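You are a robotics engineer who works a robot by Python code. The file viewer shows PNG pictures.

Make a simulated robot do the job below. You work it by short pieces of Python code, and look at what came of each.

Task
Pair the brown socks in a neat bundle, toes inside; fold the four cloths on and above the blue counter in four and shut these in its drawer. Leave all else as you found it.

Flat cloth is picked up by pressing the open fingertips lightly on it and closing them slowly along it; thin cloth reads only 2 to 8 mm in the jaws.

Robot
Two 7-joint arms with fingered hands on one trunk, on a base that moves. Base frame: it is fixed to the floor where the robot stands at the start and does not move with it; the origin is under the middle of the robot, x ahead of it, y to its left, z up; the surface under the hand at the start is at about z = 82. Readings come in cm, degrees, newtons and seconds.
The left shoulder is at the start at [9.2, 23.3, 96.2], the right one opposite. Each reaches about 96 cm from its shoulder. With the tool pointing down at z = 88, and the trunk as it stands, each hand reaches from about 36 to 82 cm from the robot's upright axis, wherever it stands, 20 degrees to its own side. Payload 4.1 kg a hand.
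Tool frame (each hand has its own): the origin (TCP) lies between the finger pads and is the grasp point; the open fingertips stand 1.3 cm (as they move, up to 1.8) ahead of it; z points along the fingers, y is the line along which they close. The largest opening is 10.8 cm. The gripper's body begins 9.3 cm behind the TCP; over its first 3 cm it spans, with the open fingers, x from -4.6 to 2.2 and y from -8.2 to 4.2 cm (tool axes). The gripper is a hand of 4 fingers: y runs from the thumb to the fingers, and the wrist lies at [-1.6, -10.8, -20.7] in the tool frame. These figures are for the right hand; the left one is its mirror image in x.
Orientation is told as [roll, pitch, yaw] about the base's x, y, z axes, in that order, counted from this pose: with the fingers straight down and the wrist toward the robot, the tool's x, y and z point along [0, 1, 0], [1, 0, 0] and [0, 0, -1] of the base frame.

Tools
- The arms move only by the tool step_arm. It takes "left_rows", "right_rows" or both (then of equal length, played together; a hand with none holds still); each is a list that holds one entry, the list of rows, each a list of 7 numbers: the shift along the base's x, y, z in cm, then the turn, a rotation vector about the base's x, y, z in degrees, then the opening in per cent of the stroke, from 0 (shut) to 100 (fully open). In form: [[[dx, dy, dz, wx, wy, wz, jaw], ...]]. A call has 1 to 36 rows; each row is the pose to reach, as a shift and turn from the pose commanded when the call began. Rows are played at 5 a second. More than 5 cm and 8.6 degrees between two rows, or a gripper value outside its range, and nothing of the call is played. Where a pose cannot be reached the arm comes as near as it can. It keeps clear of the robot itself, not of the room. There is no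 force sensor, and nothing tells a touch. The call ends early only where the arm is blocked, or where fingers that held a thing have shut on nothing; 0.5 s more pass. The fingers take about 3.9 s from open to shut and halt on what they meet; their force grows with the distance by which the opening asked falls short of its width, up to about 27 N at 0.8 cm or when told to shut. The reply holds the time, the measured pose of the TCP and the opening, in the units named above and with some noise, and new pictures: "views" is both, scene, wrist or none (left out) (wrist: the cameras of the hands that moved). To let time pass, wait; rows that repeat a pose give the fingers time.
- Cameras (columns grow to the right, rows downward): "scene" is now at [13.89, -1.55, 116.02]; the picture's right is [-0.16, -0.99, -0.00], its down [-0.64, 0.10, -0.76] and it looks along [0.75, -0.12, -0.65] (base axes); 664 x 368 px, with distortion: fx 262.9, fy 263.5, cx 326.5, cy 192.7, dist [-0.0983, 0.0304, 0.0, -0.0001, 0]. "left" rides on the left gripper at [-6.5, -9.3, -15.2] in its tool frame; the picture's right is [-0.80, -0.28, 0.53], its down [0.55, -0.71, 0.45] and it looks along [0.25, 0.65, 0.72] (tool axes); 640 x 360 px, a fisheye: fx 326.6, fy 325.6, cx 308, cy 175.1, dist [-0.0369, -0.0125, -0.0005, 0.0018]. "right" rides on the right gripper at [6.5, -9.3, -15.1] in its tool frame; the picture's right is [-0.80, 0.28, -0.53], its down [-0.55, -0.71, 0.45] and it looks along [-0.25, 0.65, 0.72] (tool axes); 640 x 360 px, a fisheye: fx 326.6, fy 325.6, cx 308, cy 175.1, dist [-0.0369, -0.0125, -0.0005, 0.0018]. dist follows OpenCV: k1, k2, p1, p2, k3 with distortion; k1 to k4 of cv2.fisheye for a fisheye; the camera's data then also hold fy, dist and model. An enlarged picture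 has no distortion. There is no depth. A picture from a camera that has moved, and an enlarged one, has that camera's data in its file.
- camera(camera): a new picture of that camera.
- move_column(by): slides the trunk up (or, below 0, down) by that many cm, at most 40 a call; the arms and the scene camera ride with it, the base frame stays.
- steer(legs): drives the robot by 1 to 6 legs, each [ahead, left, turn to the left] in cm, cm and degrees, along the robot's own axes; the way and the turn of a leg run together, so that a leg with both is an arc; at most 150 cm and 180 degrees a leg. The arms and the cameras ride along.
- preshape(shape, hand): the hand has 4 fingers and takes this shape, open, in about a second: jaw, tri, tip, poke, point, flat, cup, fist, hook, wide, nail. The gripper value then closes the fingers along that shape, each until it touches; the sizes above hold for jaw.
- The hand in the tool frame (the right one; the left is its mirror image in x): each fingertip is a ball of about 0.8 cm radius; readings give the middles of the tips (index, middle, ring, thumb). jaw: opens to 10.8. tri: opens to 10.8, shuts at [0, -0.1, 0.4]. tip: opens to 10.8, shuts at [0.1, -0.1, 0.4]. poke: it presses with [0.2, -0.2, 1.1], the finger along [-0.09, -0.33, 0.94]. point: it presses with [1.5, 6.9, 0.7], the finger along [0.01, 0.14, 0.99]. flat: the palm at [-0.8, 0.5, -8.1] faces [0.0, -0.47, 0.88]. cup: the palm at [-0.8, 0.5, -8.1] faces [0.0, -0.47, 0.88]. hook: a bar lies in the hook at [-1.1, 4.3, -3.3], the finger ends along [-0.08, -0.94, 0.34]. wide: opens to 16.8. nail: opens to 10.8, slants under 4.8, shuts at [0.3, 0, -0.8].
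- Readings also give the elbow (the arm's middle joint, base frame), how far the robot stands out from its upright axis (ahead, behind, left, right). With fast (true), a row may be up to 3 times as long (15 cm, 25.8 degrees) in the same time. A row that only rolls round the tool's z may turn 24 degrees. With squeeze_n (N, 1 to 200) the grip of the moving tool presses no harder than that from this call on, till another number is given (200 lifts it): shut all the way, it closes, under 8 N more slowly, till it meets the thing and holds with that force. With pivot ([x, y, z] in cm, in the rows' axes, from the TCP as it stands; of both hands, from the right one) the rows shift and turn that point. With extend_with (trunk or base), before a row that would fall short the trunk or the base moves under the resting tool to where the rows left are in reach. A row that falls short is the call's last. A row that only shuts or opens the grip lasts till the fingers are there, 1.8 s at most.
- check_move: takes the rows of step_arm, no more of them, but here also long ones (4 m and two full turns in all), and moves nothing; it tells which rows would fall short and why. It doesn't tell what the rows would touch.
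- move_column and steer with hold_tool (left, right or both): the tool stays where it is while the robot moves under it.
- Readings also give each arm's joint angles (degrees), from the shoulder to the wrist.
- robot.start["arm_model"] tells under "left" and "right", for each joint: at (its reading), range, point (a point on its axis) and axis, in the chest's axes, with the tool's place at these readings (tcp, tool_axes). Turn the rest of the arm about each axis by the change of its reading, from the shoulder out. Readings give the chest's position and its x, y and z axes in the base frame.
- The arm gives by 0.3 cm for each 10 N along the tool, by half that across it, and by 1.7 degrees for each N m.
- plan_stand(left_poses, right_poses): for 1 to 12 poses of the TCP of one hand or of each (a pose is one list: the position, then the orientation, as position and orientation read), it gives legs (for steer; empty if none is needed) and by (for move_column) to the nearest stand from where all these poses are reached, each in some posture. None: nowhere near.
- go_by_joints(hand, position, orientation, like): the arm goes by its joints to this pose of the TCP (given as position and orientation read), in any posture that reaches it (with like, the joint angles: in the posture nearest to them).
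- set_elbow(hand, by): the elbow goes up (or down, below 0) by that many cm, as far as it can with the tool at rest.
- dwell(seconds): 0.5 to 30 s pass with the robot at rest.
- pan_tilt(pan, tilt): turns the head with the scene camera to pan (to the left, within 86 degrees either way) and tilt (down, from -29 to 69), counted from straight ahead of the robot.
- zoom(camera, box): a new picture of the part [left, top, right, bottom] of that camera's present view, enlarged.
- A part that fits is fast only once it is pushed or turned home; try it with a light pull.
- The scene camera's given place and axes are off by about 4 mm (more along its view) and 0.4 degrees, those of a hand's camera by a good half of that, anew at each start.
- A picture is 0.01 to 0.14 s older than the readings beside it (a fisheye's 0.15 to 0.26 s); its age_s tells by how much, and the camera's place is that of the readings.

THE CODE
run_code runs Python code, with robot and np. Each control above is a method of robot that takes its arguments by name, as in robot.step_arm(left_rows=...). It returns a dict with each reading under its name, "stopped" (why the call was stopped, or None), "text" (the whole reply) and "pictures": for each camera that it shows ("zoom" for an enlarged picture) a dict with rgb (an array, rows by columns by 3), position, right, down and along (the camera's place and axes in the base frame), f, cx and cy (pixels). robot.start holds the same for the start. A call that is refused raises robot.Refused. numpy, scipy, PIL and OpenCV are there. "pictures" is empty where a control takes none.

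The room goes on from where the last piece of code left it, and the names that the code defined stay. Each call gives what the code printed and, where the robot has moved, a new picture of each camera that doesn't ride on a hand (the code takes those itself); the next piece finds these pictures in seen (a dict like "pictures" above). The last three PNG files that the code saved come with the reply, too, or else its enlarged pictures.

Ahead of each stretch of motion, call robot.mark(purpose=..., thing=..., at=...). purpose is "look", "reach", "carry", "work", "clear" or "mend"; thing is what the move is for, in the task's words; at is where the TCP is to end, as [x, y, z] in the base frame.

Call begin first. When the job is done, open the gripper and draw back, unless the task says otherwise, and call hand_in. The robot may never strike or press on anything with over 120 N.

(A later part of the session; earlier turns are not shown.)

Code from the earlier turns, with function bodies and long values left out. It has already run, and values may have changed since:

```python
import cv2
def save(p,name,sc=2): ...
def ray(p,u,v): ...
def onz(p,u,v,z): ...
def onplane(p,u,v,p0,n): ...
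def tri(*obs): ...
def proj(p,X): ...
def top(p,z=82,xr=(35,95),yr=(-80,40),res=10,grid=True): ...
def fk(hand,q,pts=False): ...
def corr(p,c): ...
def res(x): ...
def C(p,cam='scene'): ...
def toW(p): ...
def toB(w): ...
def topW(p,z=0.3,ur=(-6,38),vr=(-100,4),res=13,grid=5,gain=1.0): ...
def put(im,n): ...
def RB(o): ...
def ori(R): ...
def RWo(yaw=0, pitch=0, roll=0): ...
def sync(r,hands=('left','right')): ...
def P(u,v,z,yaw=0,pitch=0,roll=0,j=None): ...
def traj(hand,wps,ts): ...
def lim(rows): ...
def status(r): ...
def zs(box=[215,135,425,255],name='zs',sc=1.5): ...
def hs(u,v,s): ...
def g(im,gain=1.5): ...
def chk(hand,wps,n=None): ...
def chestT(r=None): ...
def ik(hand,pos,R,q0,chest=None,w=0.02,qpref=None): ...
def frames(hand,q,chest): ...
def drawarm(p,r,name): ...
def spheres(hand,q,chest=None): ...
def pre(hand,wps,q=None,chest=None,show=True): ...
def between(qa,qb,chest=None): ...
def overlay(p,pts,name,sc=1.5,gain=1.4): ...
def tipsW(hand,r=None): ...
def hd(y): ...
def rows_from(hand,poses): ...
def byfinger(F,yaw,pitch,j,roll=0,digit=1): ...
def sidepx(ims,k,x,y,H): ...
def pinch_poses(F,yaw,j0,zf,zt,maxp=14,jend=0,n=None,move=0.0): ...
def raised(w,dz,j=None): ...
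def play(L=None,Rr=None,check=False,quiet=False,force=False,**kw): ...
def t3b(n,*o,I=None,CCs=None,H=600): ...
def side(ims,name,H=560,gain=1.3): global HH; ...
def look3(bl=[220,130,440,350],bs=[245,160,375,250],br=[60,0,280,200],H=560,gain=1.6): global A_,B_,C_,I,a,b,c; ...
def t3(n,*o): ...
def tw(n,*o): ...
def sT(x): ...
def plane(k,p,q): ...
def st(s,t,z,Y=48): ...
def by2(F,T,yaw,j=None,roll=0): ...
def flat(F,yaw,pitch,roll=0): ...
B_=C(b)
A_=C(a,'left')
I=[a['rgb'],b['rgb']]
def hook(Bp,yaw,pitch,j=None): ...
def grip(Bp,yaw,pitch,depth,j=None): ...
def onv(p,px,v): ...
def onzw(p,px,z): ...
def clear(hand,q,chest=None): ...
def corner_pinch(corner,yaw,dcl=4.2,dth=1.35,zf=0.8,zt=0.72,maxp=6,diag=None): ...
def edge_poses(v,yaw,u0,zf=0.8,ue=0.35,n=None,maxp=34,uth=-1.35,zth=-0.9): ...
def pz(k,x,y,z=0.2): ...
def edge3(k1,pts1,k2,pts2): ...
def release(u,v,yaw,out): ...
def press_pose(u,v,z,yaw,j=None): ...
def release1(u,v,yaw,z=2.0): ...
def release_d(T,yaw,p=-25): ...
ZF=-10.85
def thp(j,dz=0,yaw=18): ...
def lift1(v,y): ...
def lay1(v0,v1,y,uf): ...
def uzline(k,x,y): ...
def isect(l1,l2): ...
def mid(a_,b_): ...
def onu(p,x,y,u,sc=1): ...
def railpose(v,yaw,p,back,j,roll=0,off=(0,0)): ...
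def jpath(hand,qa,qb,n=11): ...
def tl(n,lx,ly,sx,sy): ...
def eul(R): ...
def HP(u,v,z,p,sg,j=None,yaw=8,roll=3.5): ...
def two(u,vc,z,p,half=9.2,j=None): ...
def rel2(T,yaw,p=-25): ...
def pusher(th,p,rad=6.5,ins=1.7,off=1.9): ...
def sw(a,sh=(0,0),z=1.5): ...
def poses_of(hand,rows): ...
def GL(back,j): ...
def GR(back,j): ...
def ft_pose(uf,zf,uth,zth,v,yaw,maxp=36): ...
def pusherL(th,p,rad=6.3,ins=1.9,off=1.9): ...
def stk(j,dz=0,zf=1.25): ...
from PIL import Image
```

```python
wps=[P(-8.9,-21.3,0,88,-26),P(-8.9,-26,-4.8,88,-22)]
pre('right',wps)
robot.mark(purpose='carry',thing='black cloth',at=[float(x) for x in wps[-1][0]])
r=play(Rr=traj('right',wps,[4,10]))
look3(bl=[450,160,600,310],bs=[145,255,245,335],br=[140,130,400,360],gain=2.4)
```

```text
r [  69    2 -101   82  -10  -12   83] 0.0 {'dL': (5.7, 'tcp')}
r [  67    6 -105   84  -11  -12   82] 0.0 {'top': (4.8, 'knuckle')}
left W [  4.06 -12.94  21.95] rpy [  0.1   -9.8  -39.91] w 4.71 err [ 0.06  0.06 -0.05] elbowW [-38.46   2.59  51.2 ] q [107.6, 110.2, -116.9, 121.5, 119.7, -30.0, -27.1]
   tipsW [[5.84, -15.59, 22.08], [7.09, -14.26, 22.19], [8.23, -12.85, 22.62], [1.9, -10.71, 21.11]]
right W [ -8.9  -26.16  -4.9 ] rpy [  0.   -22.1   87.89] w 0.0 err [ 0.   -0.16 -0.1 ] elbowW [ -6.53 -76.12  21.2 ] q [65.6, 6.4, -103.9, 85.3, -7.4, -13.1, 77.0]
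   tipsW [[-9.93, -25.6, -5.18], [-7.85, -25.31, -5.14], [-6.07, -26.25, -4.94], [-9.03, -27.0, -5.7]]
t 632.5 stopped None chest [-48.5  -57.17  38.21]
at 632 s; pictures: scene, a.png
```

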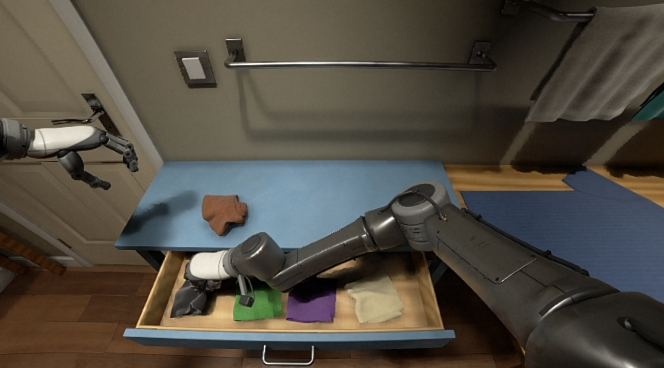

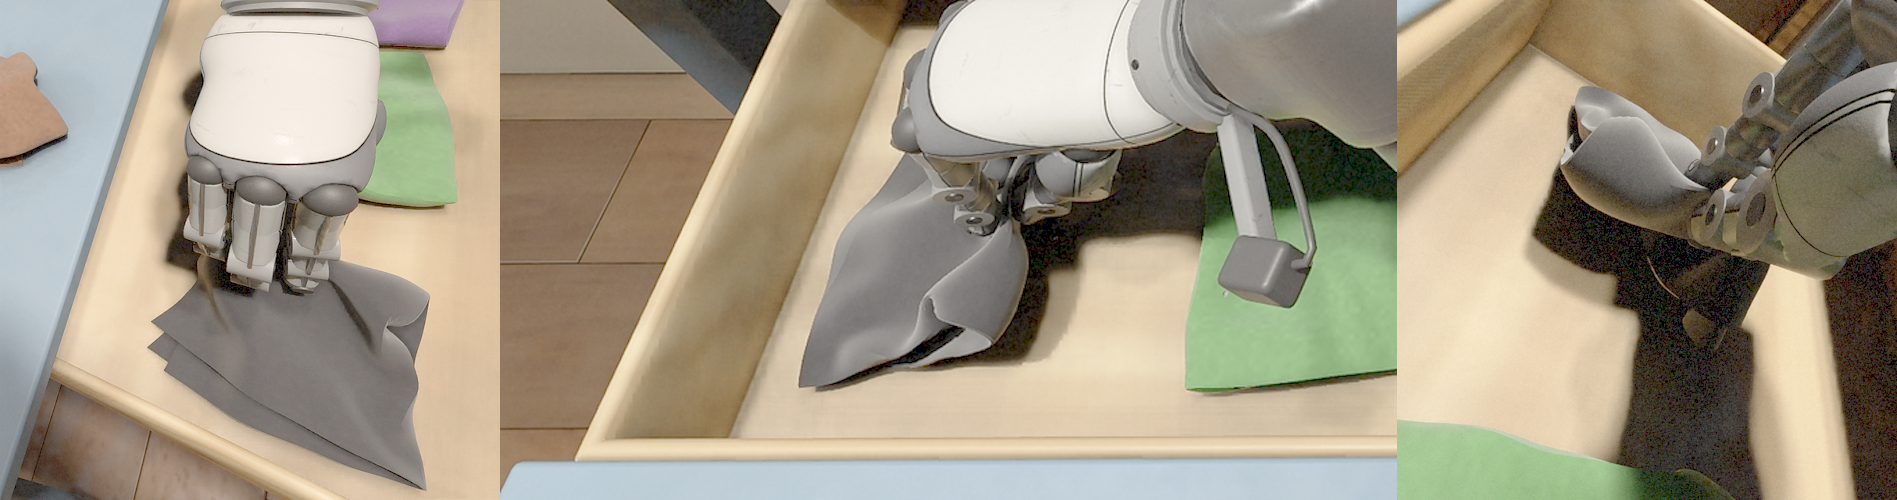

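```python
look3(bl=[490,215,590,310],bs=[165,275,220,325],br=[215,150,365,300],gain=2.6)
```

```text
at 632 s; pictures: a.png
```

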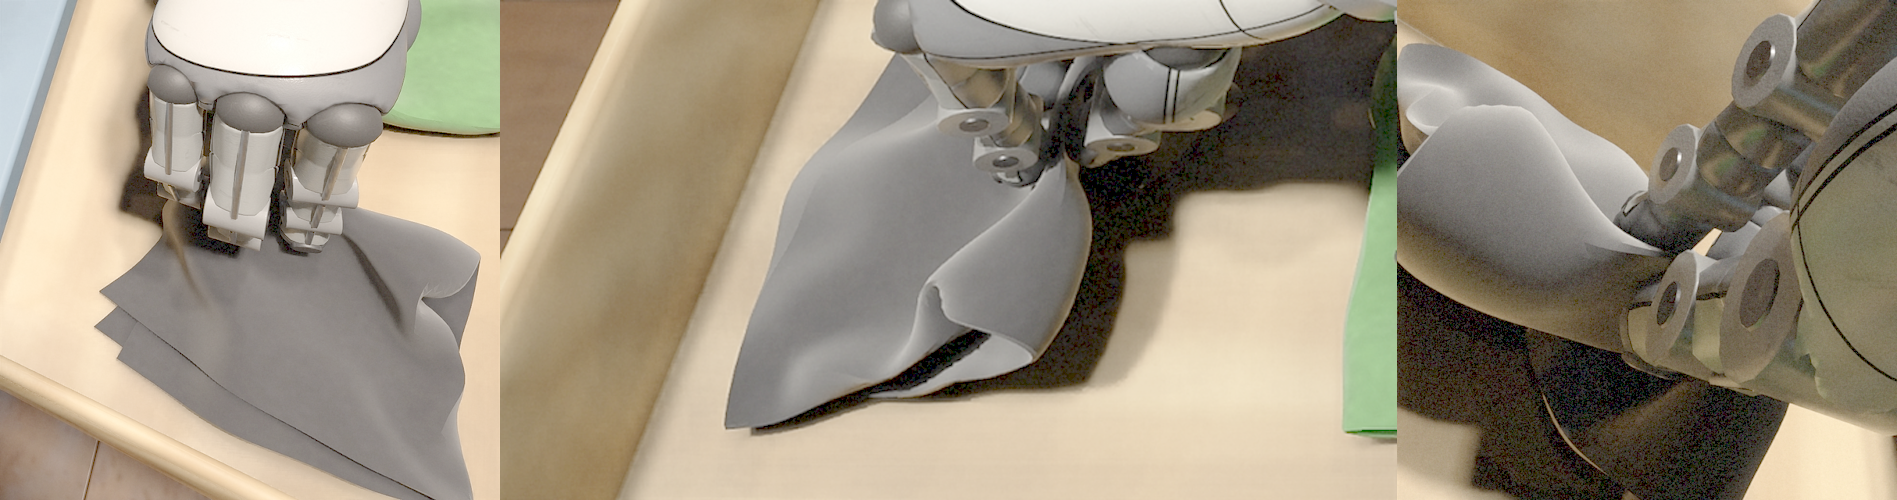

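```python
wps=[P(-8.7,-28.5,-7.2,88,-22),P(-8.6,-29.8,-9.1,88,-20)]
pre('right',wps)
robot.mark(purpose='carry',thing='black cloth',at=[float(x) for x in wps[-1][0]])
r=play(Rr=traj('right',wps,[4,7]))
look3(bl=[475,185,585,300],bs=[165,272,235,327],br=[215,150,365,300],gain=2.6)
```

```text
r [  62    9 -104   84  -12  -10   78] 0.0 {'top': (3.9, 'knuckle'), 'dfront': (4.4, 'cam'), 'dfloor': (4.8, 'thumb'), 'socks': (5.9, 'knuckle')}
r [  62    9 -106   83  -11  -10   77] 0.0 {'top': (3.8, 'knuckle'), 'dfront': (3.3, 'cam'), 'dfloor': (3.1, 'thumb'), 'socks': (5.9, 'knuckle')}
left W [  4.03 -12.94  21.96] rpy [  0.1   -9.8  -39.91] w 4.71 err [ 0.03  0.06 -0.04] elbowW [-38.46   2.59  51.2 ] q [107.6, 110.2, -116.9, 121.4, 119.8, -30.0, -27.2]
   tipsW [[5.81, -15.59, 22.09], [7.06, -14.26, 22.2], [8.2, -12.84, 22.63], [1.87, -10.71, 21.12]]
right W [ -8.56 -29.93  -8.98] rpy [  0.   -20.2   87.79] w 0.0 err [ 0.04 -0.13  0.12] elbowW [ -7.54 -78.9   19.  ] q [61.3, 9.5, -105.1, 84.6, -9.3, -11.2, 74.5]
   tipsW [[-9.59, -29.37, -9.28], [-7.52, -29.09, -9.25], [-5.73, -30.02, -9.02], [-8.63, -30.79, -9.78]]
t 634.4 stopped None chest [-48.53 -57.19  38.21]
at 634 s; pictures: scene, a.png
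```

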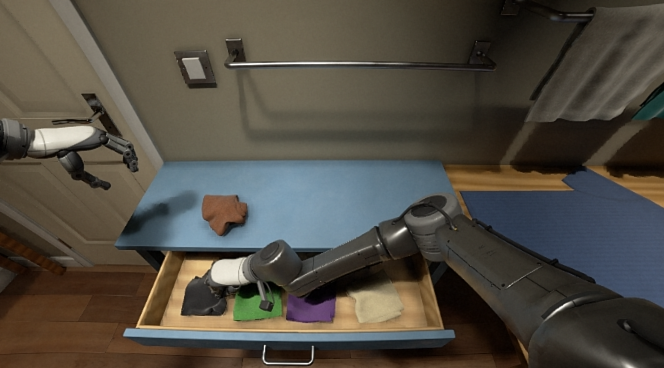

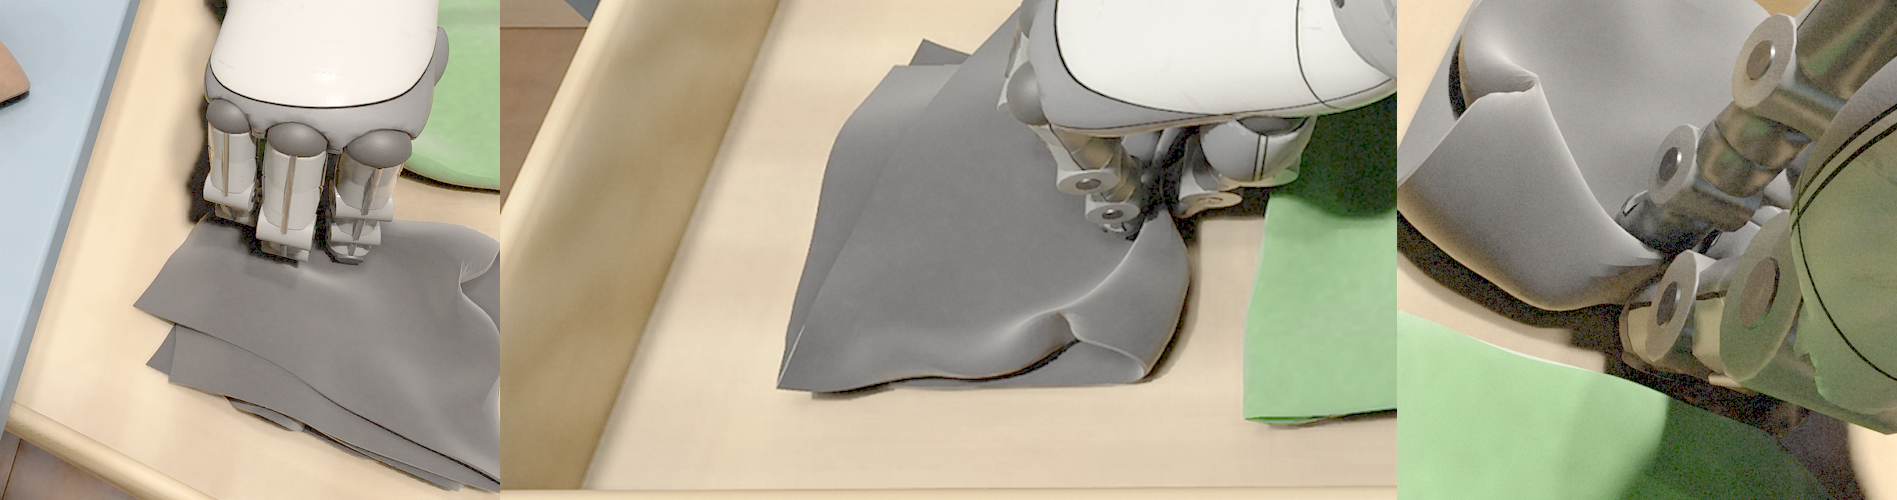

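```python
T=np.array([-8.63,-30.7,-9.85]);d=np.r_[hd(88),0]
wps=[byfinger(T-d*0.9+[0,0,0.05],88,-19,12,digit=-1),byfinger(T-d*3.1+[0,0,1.0],88,-16,28,digit=-1),byfinger(T-d*4.2+[0,0,5],88,-14,38,digit=-1),P(-9.5,-33,4,84,-14,0,40)]
pre('right',wps)
robot.mark(purpose='clear',thing='black cloth',at=[float(x) for x in wps[-1][0]])
r=play(Rr=traj('right',wps,[3,7,10,14]))
look3(bl=[470,180,610,310],bs=[165,270,240,327],br=[200,200,360,360],gain=2.4)
```

```text
r [  62   10 -106   85   -7  -11   73] 0.0 {'top': (3.8, 'knuckle'), 'dfront': (3.5, 'cam'), 'dfloor': (3.2, 'thumb'), 'socks': (5.9, 'knuckle')}
r [  66   11 -107   91    2  -15   69] 0.0 {'top': (3.8, 'knuckle'), 'dfront': (5.1, 'cam'), 'dfloor': (4.6, 'thumb'), 'socks': (5.8, 'knuckle')}
r [  72   13 -106   98   11  -20   64] 0.0 {'top': (5.0, 'knuckle'), 'socks': (5.8, 'knuckle')}
r [  77   18 -102  111   16  -31   67] 0.0 {}
left W [  4.05 -12.95  21.96] rpy [  0.1   -9.8  -39.91] w 4.71 err [ 0.05  0.05 -0.04] elbowW [-38.46   2.59  51.2 ] q [107.6, 110.2, -116.9, 121.5, 119.8, -30.1, -27.2]
   tipsW [[5.83, -15.6, 22.09], [7.08, -14.27, 22.2], [8.22, -12.86, 22.63], [1.89, -10.72, 21.12]]
right W [ -9.46 -33.17   4.  ] rpy [ -0.1  -14.2   84.09] w 4.14 err [ 0.04 -0.17  0.  ] elbowW [ -1.65 -78.66  35.7 ] q [86.3, 16.4, -110.6, 108.8, 1.8, -25.5, 88.5]
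   tipsW [[-10.14, -30.2, 4.37], [-8.19, -30.46, 4.29], [-6.4, -30.48, 4.67], [-9.5, -35.92, 3.05]]
t 637.6 stopped None chest [-48.49 -57.2   38.19]
at 638 s; pictures: scene, a.png
```

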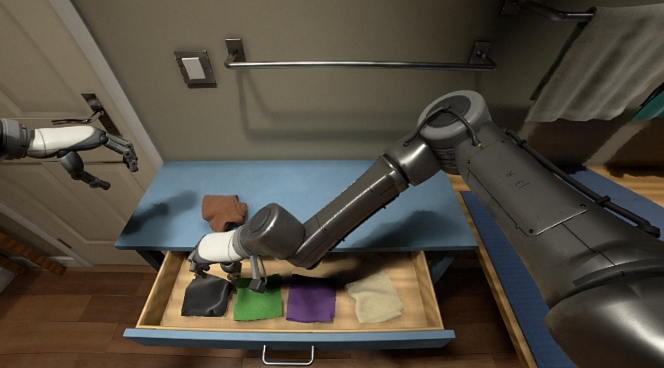

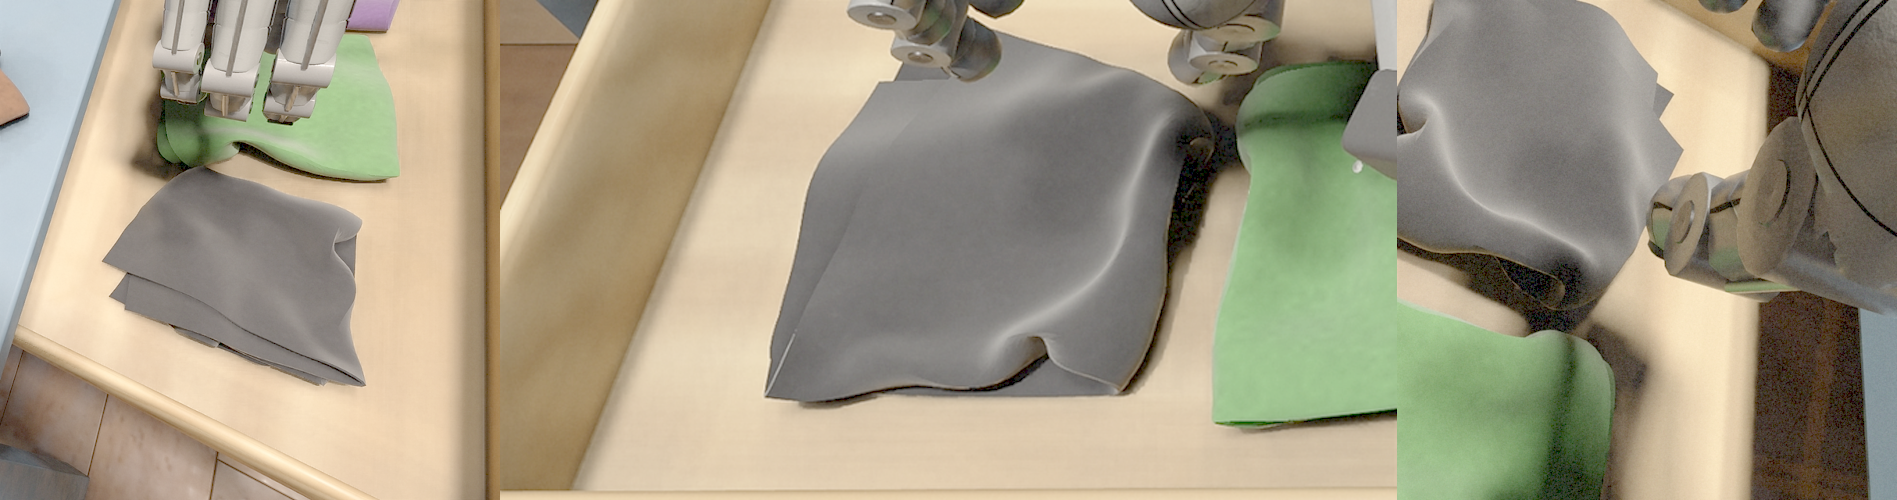

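```python
look3(bl=[490,205,590,300],bs=[175,270,240,322],br=[170,200,330,360],gain=2.4)
t1=topW(A_,z=ZF+0.4,ur=(-20,2),vr=(-36,-13),res=35,grid=2,gain=2.2)
t2=topW(B_,z=ZF+0.4,ur=(-20,2),vr=(-36,-13),res=35,grid=2,gain=2.2)
put(np.hstack([t1,t2]),'t')
```

```text
at 638 s; pictures: a.png, t.png
```

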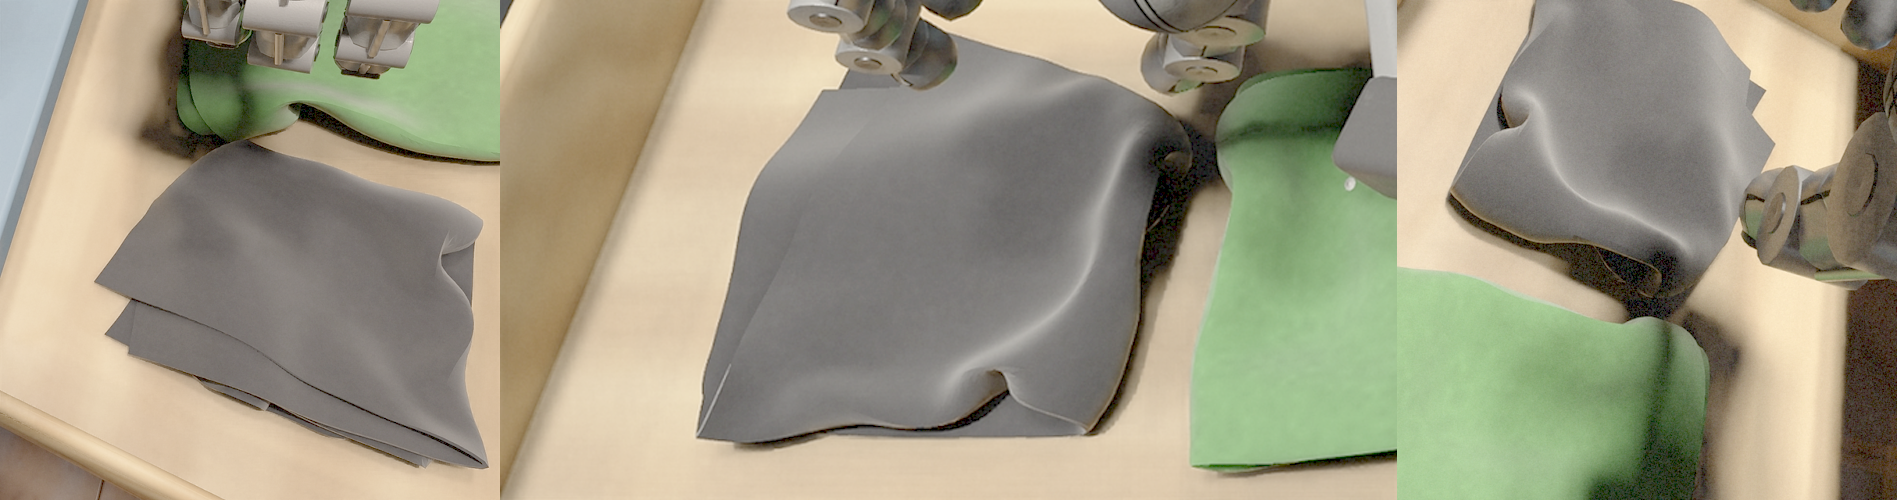

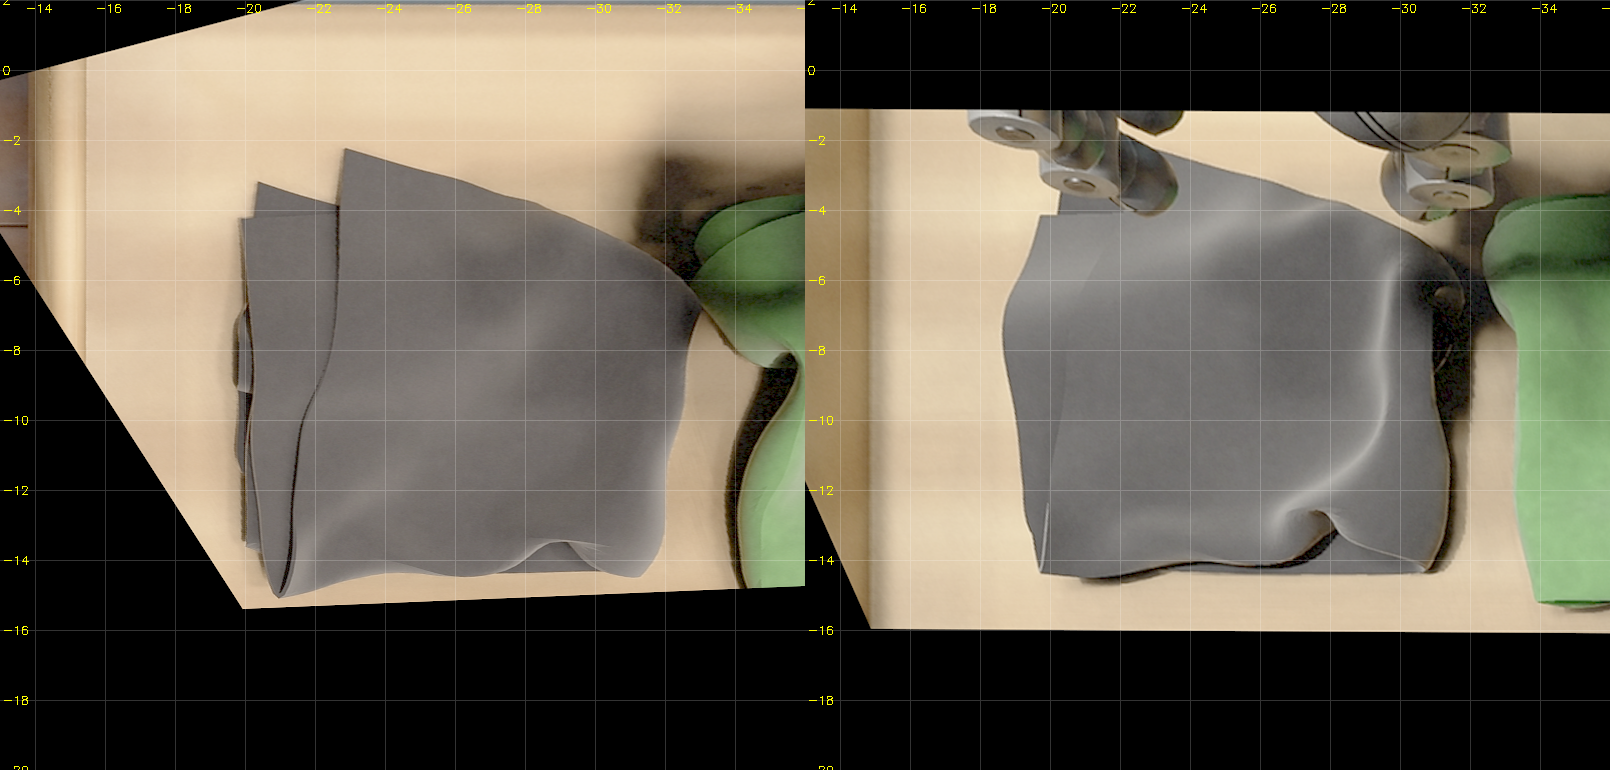

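```python
def gg(im,ga): return (255*(im/255.)**(1/ga)).astype(np.uint8)
ims=[]
for k in range(4):
    ims.append(robot.zoom(camera='right',box=[205,250,285,320])['pictures']['zoom']['rgb'].astype(float))
m=np.mean(ims,0)
z1=gg(m,2.6)
ims=[robot.zoom(camera='left',box=[500,250,570,300])['pictures']['zoom']['rgb'].astype(float) for k in range(3)]
z2=gg(np.mean(ims,0),2.6)
ims=[robot.zoom(camera='scene',box=[210,272,240,302])['pictures']['zoom']['rgb'].astype(float) for k in range(3)]
z3=gg(np.mean(ims,0),2.8)
put(np.hstack([z1,z2]),'z');put(cv2.resize(z3,None,fx=2,fy=2,interpolation=cv2.INTER_CUBIC),'y')
```

```text
at 638 s; pictures: z.png, y.png
```

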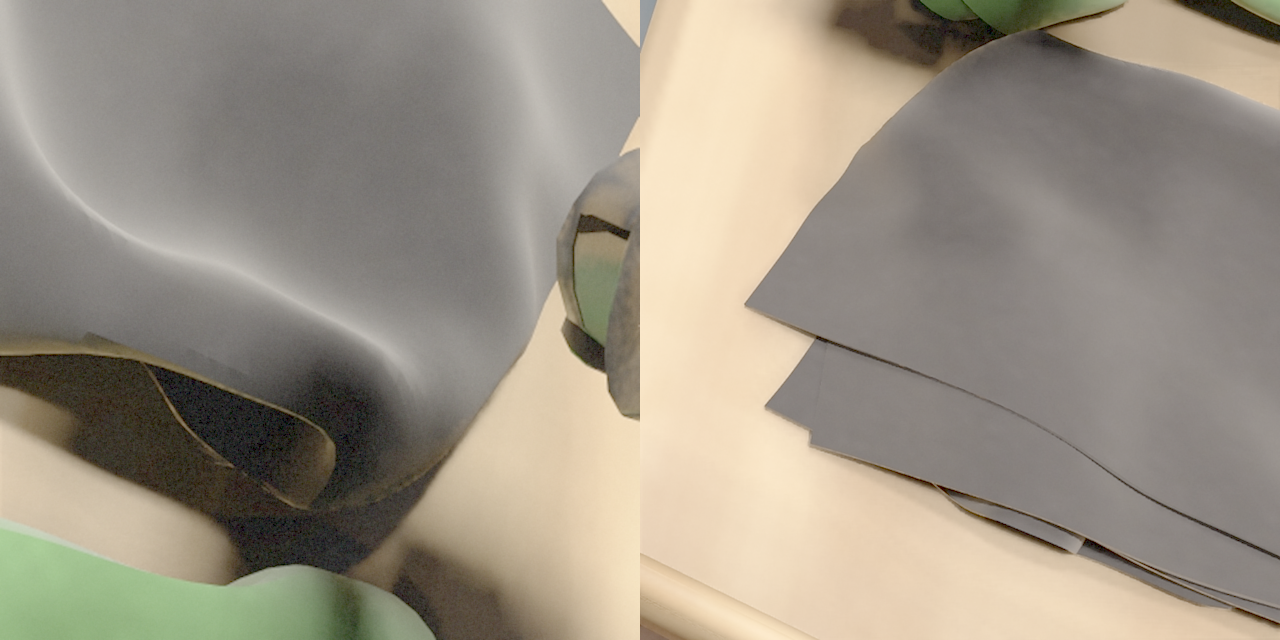

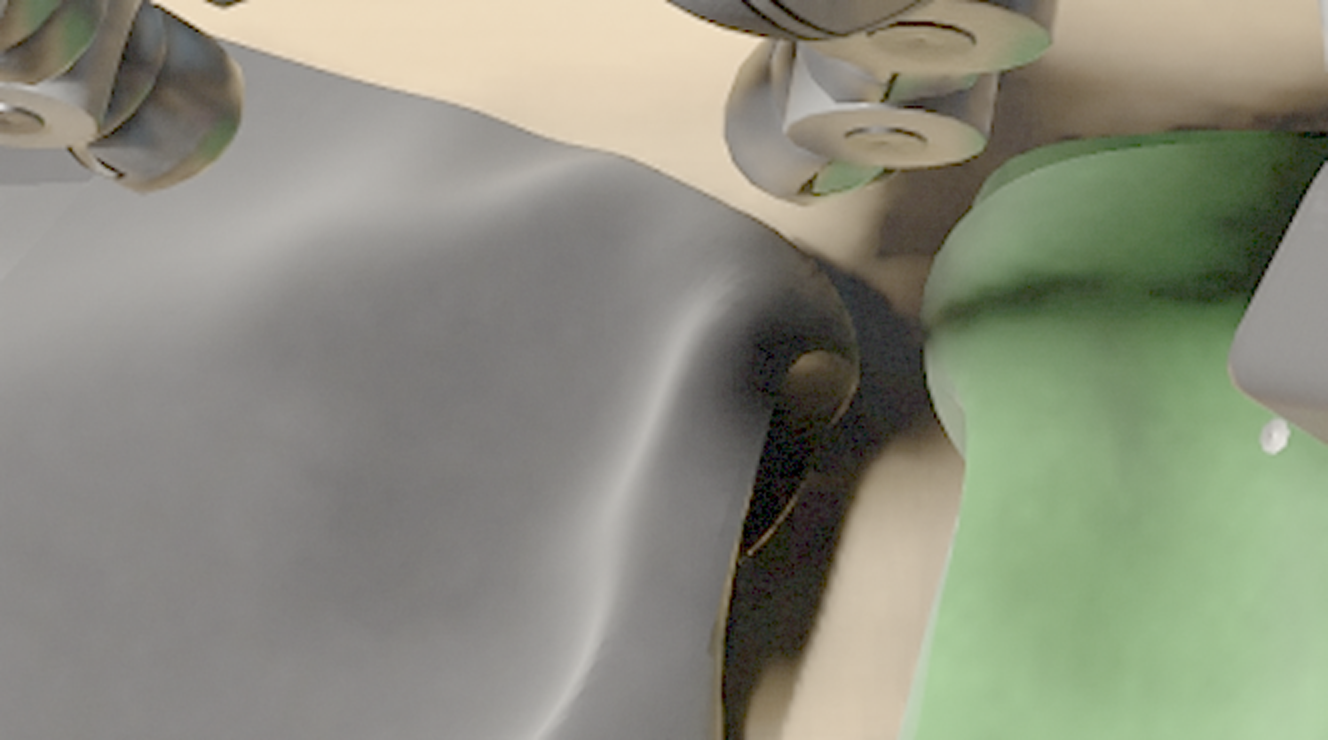

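```python
def avg(cam,box,n=4):
    ps=[robot.zoom(camera=cam,box=box)['pictures']['zoom'] for k in range(n)]
    p=dict(ps[0]);p['rgb']=np.mean([q['rgb'].astype(float) for q in ps],0).astype(np.uint8);return p
pr=C(avg('right',[175,235,295,345]),'right');ps=C(avg('scene',[200,272,245,320]));pl=C(avg('left',[510,210,590,280]),'left')
print(toW(pr['position']),toW(ps['position']),toW(pl['position']))
T=[topW(p,z=ZF+0.2,ur=(-16,-2),vr=(-37,-25),res=50,grid=1,gain=2.6) for p in (pl,ps,pr)]
put(np.hstack(T),'t')
```

```text
[-17.16 -45.29  16.26] [-35.28 -57.36  58.89] [ -8.85 -10.51  35.16]
at 638 s; pictures: t.png
```

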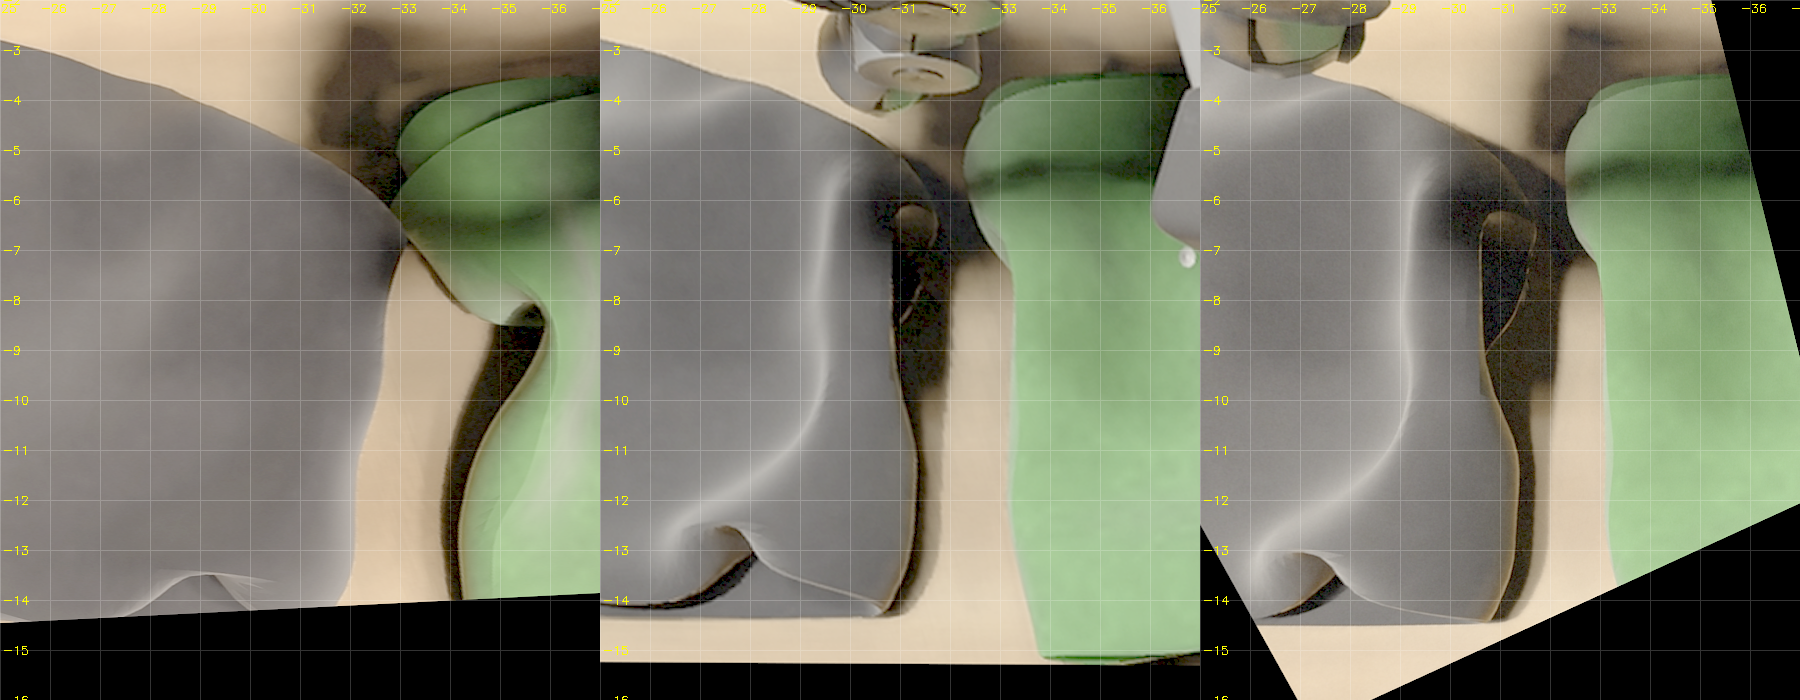

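```python
def th(u,v,h,p,j,yaw=88): return byfinger([u,v,ZF+h],yaw,p,j,digit=-1)
wps=[th(-9,-33.0,4.6,-15,31),th(-9,-32.8,1.45,-16,31),th(-9,-31.4,1.4,-20,18),th(-9,-30.9,1.5,-22,0)]
pre('right',wps)
robot.mark(purpose='mend',thing='black cloth',at=[float(x) for x in wps[-1][0]])
rows=traj('right',wps,[5,8,12,18]);rows=np.vstack([rows,rows[-1:]])
r=play(Rr=rows,squeeze_n=7)
look3(bl=[475,185,600,305],bs=[175,272,245,322],br=[215,150,365,300],gain=2.6)
```

```text
r [  75   10 -113   90  -10  -14   90] 0.0 {'top': (4.5, 'knuckle')}
r [  70    8 -112   85  -17  -11   93] 0.0 {'top': (3.3, 'wrist'), 'dfront': (4.5, 'cam'), 'dfloor': (4.1, 'thumb')}
r [  65    9 -108   82  -26   -9   96] 0.0 {'top': (2.6, 'wrist'), 'dfront': (3.5, 'cam'), 'dfloor': (3.6, 'thumb')}
r [  62   10 -105   81  -31   -7   97] 0.0 {'top': (2.4, 'wrist'), 'dfront': (2.9, 'cam'), 'dfloor': (3.2, 'thumb')}
left W [  4.05 -12.94  21.95] rpy [  0.1   -9.8  -39.91] w 4.71 err [ 0.05  0.06 -0.05] elbowW [-38.46   2.59  51.2 ] q [107.6, 110.2, -116.9, 121.4, 119.8, -30.1, -27.2]
   tipsW [[5.83, -15.59, 22.08], [7.08, -14.26, 22.19], [8.22, -12.85, 22.62], [1.89, -10.71, 21.11]]
right W [ -8.92 -30.46  -8.84] rpy [  0.2  -22.    88.09] w 1.44 err [ 0.06 -0.19 -0.07] elbowW [ -8.13 -80.13  18.  ] q [59.1, 10.8, -103.5, 85.4, -11.9, -10.1, 74.1]
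   tipsW [[-9.7, -29.3, -8.65], [-7.91, -29.09, -8.57], [-6.1, -29.41, -8.49], [-9.11, -31.1, -9.21]]
t 641.9 stopped None chest [-48.5  -57.19  38.19]
at 642 s; pictures: scene, a.png
```

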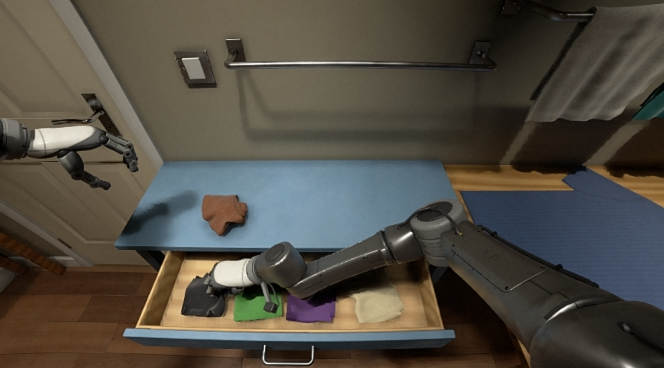

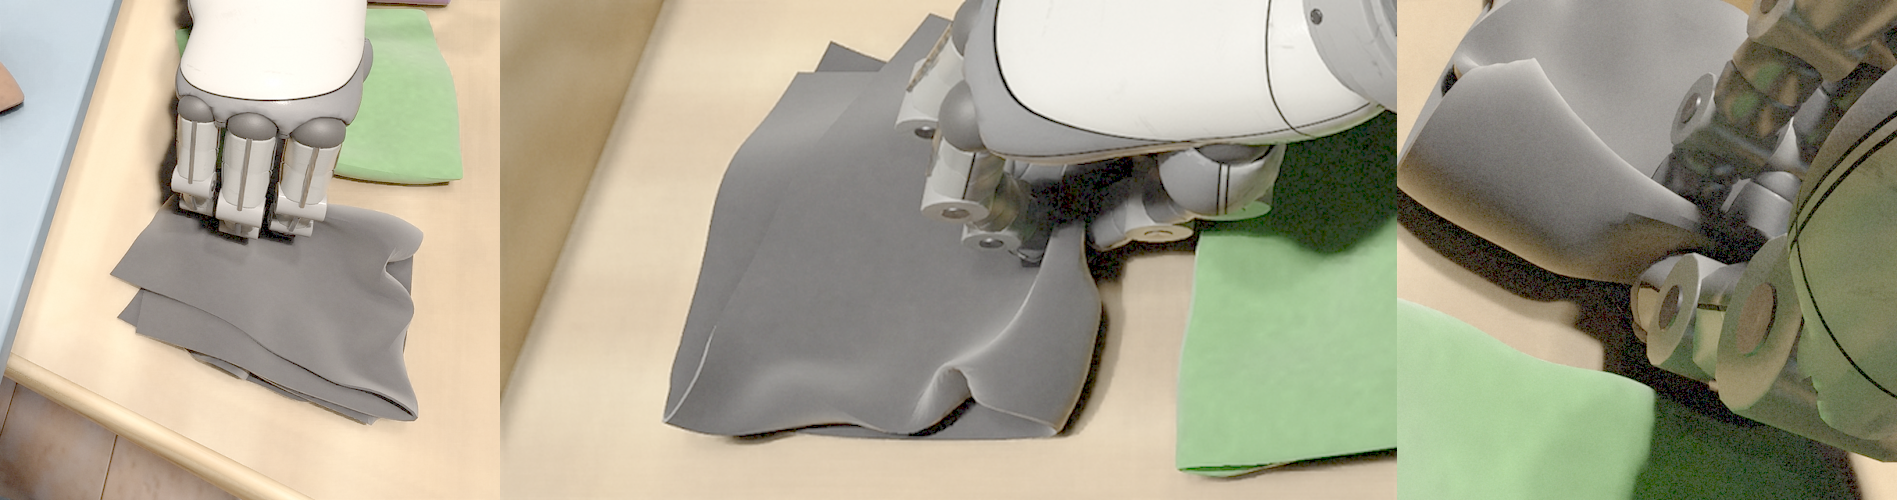

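```python
r=robot.camera(camera='right')
print({k:r[k] for k in r if k in('time','right_gripper_width','right_fingertips','right_position')})
look3(bl=[500,215,570,275],bs=[195,280,235,315],br=[260,170,360,270],gain=2.8)
```

```text
{}
at 642 s; pictures: a.png
```

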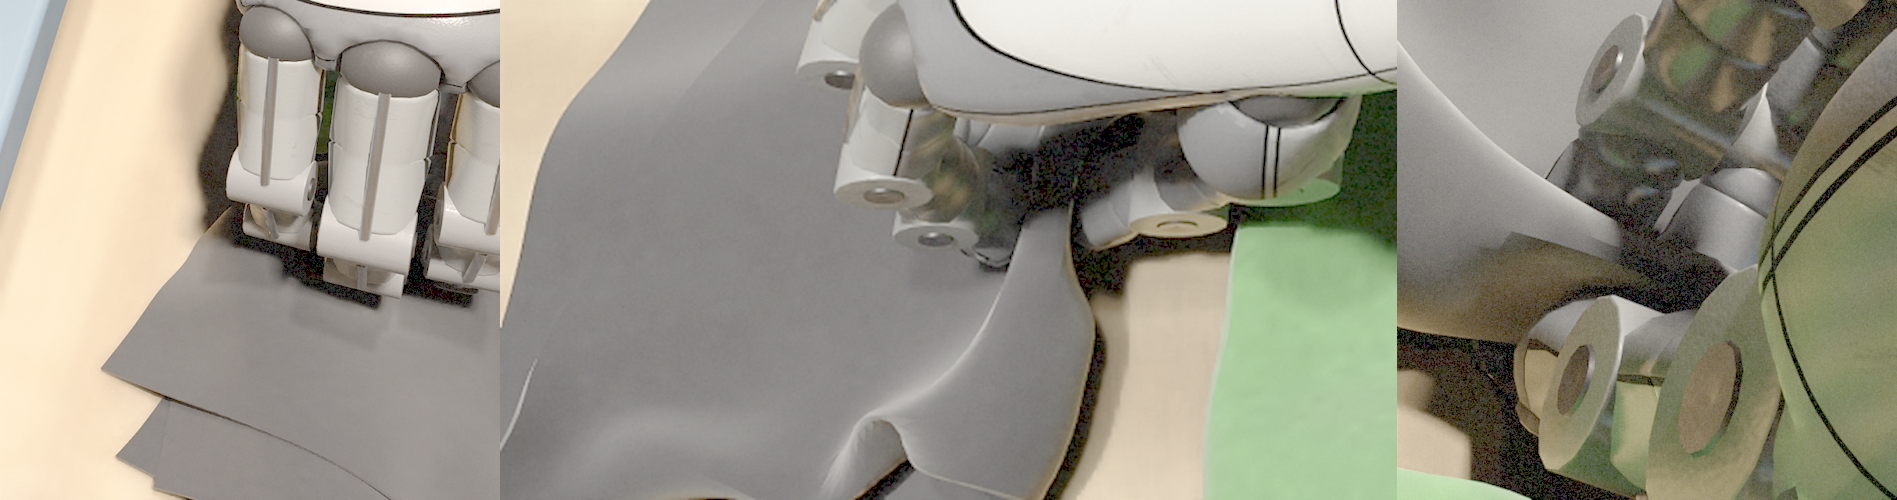

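```python
r=robot.dwell(seconds=0.5);last=r
print(r['time'],r['right_gripper_width'],r['right_fingertips']);print(tipsW('right'))
look3(bl=[500,215,570,275],bs=[195,280,235,315],br=[260,170,360,270],gain=2.8)
```

```text
642.6 0.91 [[0.9, 1.02, 0.36], [-1.03, 1.17, 0.39], [-2.73, 0.74, 0.17], [0.09, -0.65, 0.21]]
[[ -9.79 -29.34  -8.78]
 [ -7.85 -29.25  -8.76]
 [ -6.17 -29.79  -8.72]
 [ -9.03 -30.97  -9.27]]
at 643 s; pictures: scene, a.png
```

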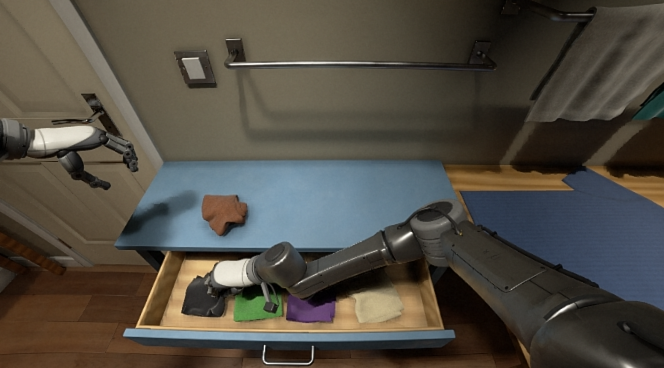

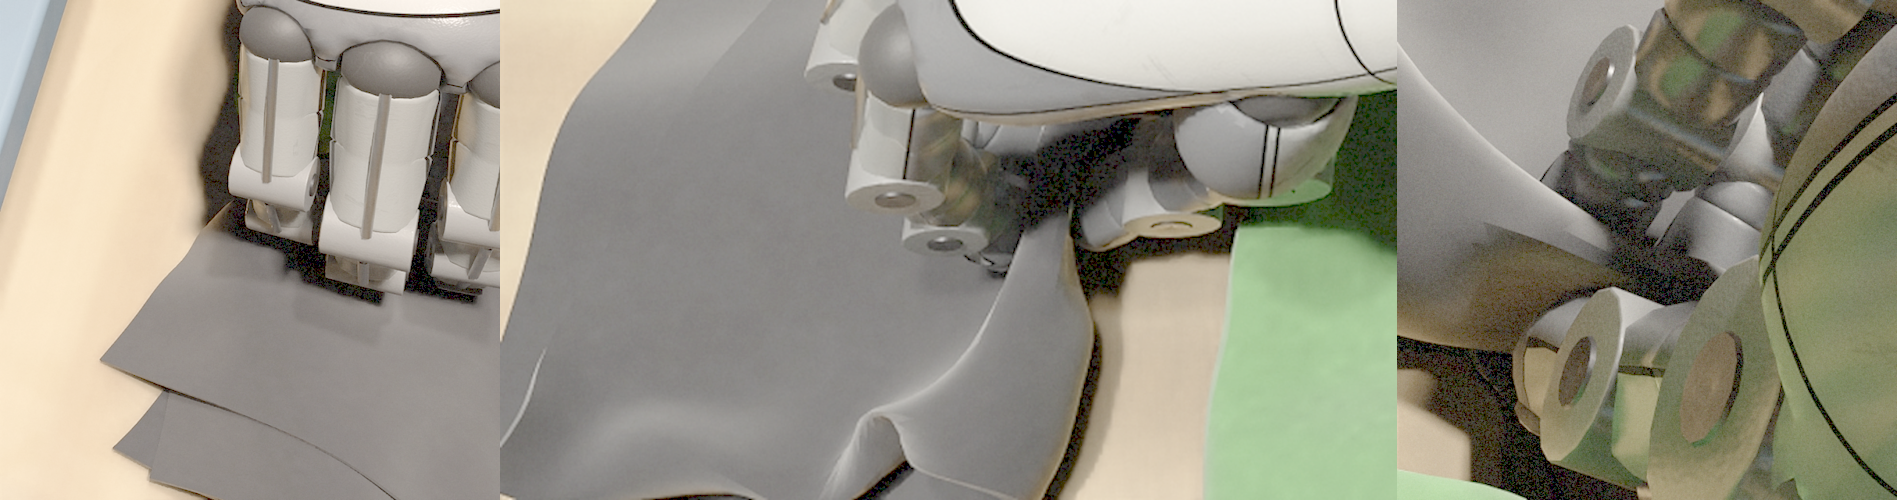

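```python
r=robot.dwell(seconds=1.2);last=r
print(r['time'],r['right_gripper_width'],r['right_fingertips'])
wps=[P(-8.7,-27,-4.8,88,-21),P(-7.4,-22,0.3,88,-20),P(-5.2,-20.2,3.0,88,-18)]
pre('right',wps)
if r['right_gripper_width']<0.6:
    robot.mark(purpose='mend',thing='black cloth',at=[float(x) for x in wps[-1][0]])
    r=play(Rr=traj('right',wps,[5,10,14]))
    look3(bl=[440,200,600,340],bs=[135,245,225,325],br=[160,130,420,360],gain=2.6)
```

```text
643.9 0.65 [[0.89, 1.05, 0.42], [-0.98, 1.08, 0.42], [-2.83, 0.6, 0.01], [0.09, -0.65, 0.21]]
r [  65    8 -103   88    0  -14   69] 0.0 {'top': (4.6, 'knuckle'), 'socks': (5.9, 'knuckle')}
r [  74    3 -101   86   15  -16   63] 0.0 {'socks': (5.2, 'knuckle')}
r [  80    1 -100   84   29  -16   56] 0.0 {'socks': (4.7, 'tcp')}
at 644 s; pictures: scene
```

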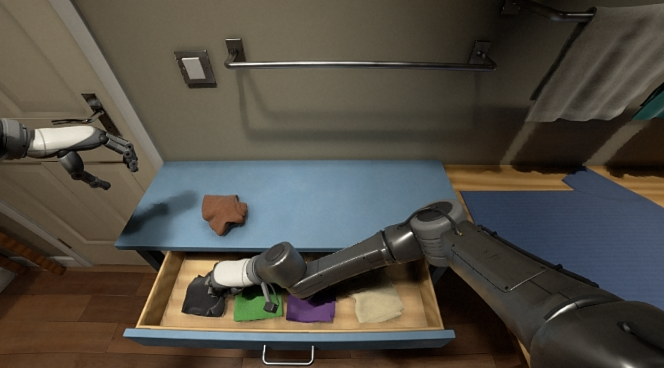

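```python
robot.mark(purpose='mend',thing='black cloth',at=[float(x) for x in wps[-1][0]])
r=play(Rr=traj('right',wps,[5,10,14]))
look3(bl=[440,200,600,340],bs=[135,245,225,325],br=[160,130,420,360],gain=2.6)
```

```text
left W [  4.05 -12.95  21.95] rpy [  0.1   -9.8  -39.91] w 4.71 err [ 0.05  0.05 -0.05] elbowW [-38.46   2.59  51.2 ] q [107.6, 110.2, -116.9, 121.6, 119.5, -30.0, -26.9]
   tipsW [[5.84, -15.6, 22.08], [7.09, -14.27, 22.19], [8.23, -12.86, 22.62], [1.9, -10.72, 21.11]]
right W [ -5.11 -20.36   2.93] rpy [  0.1  -18.4   87.79] w 0.65 err [ 0.09 -0.16 -0.07] elbowW [ -4.13 -68.79  32.4 ] q [85.3, 0.4, -107.1, 79.7, 5.7, -8.8, 85.8]
   tipsW [[-5.95, -19.2, 2.86], [-4.08, -19.24, 2.87], [-2.41, -19.87, 3.03], [-5.22, -20.91, 2.53]]
t 647.2 stopped None chest [-48.47 -57.13  38.23]
at 649 s; pictures: scene, a.png
```

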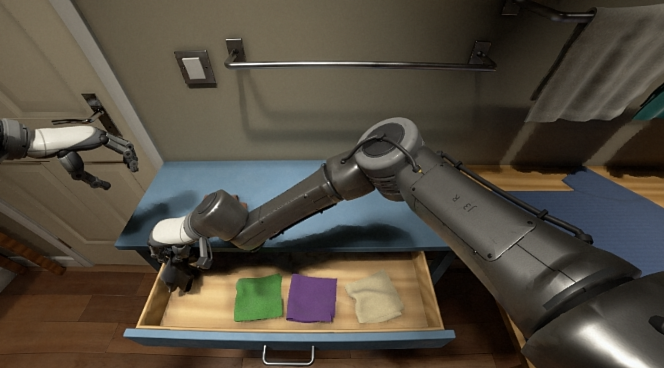

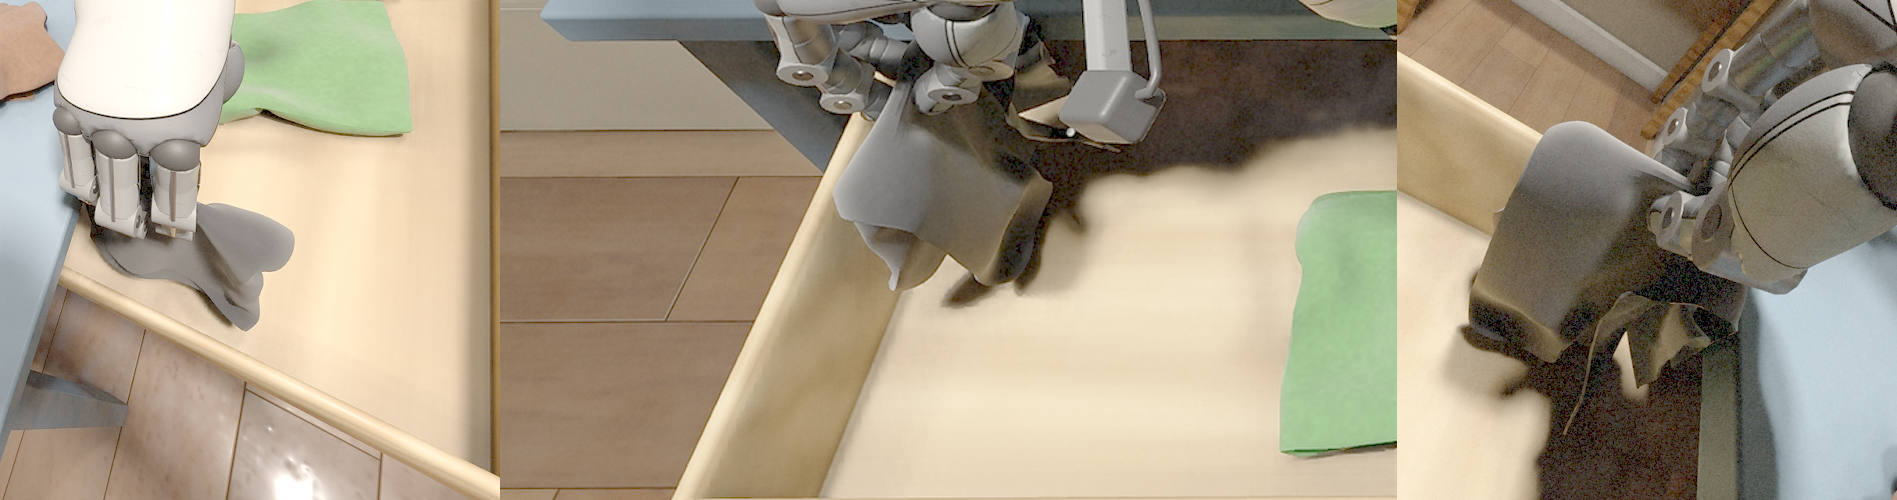

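```python
pr=avg('right',[190,190,400,360]);ps=avg('scene',[160,248,215,298]);pl=avg('left',[470,235,570,320])
I=[pl['rgb'],ps['rgb'],pr['rgb']];A_=C(pl,'left');B_=C(ps);C_=C(pr,'right')
side(I,'a',gain=3.0)
put(np.hstack([gg(cv2.resize(ps['rgb'],None,fx=1.6,fy=1.6,interpolation=cv2.INTER_CUBIC),3),gg(cv2.resize(pr['rgb'],(592,592)),3.2)]),'z')
```

```text
at 649 s; pictures: a.png, z.png
```

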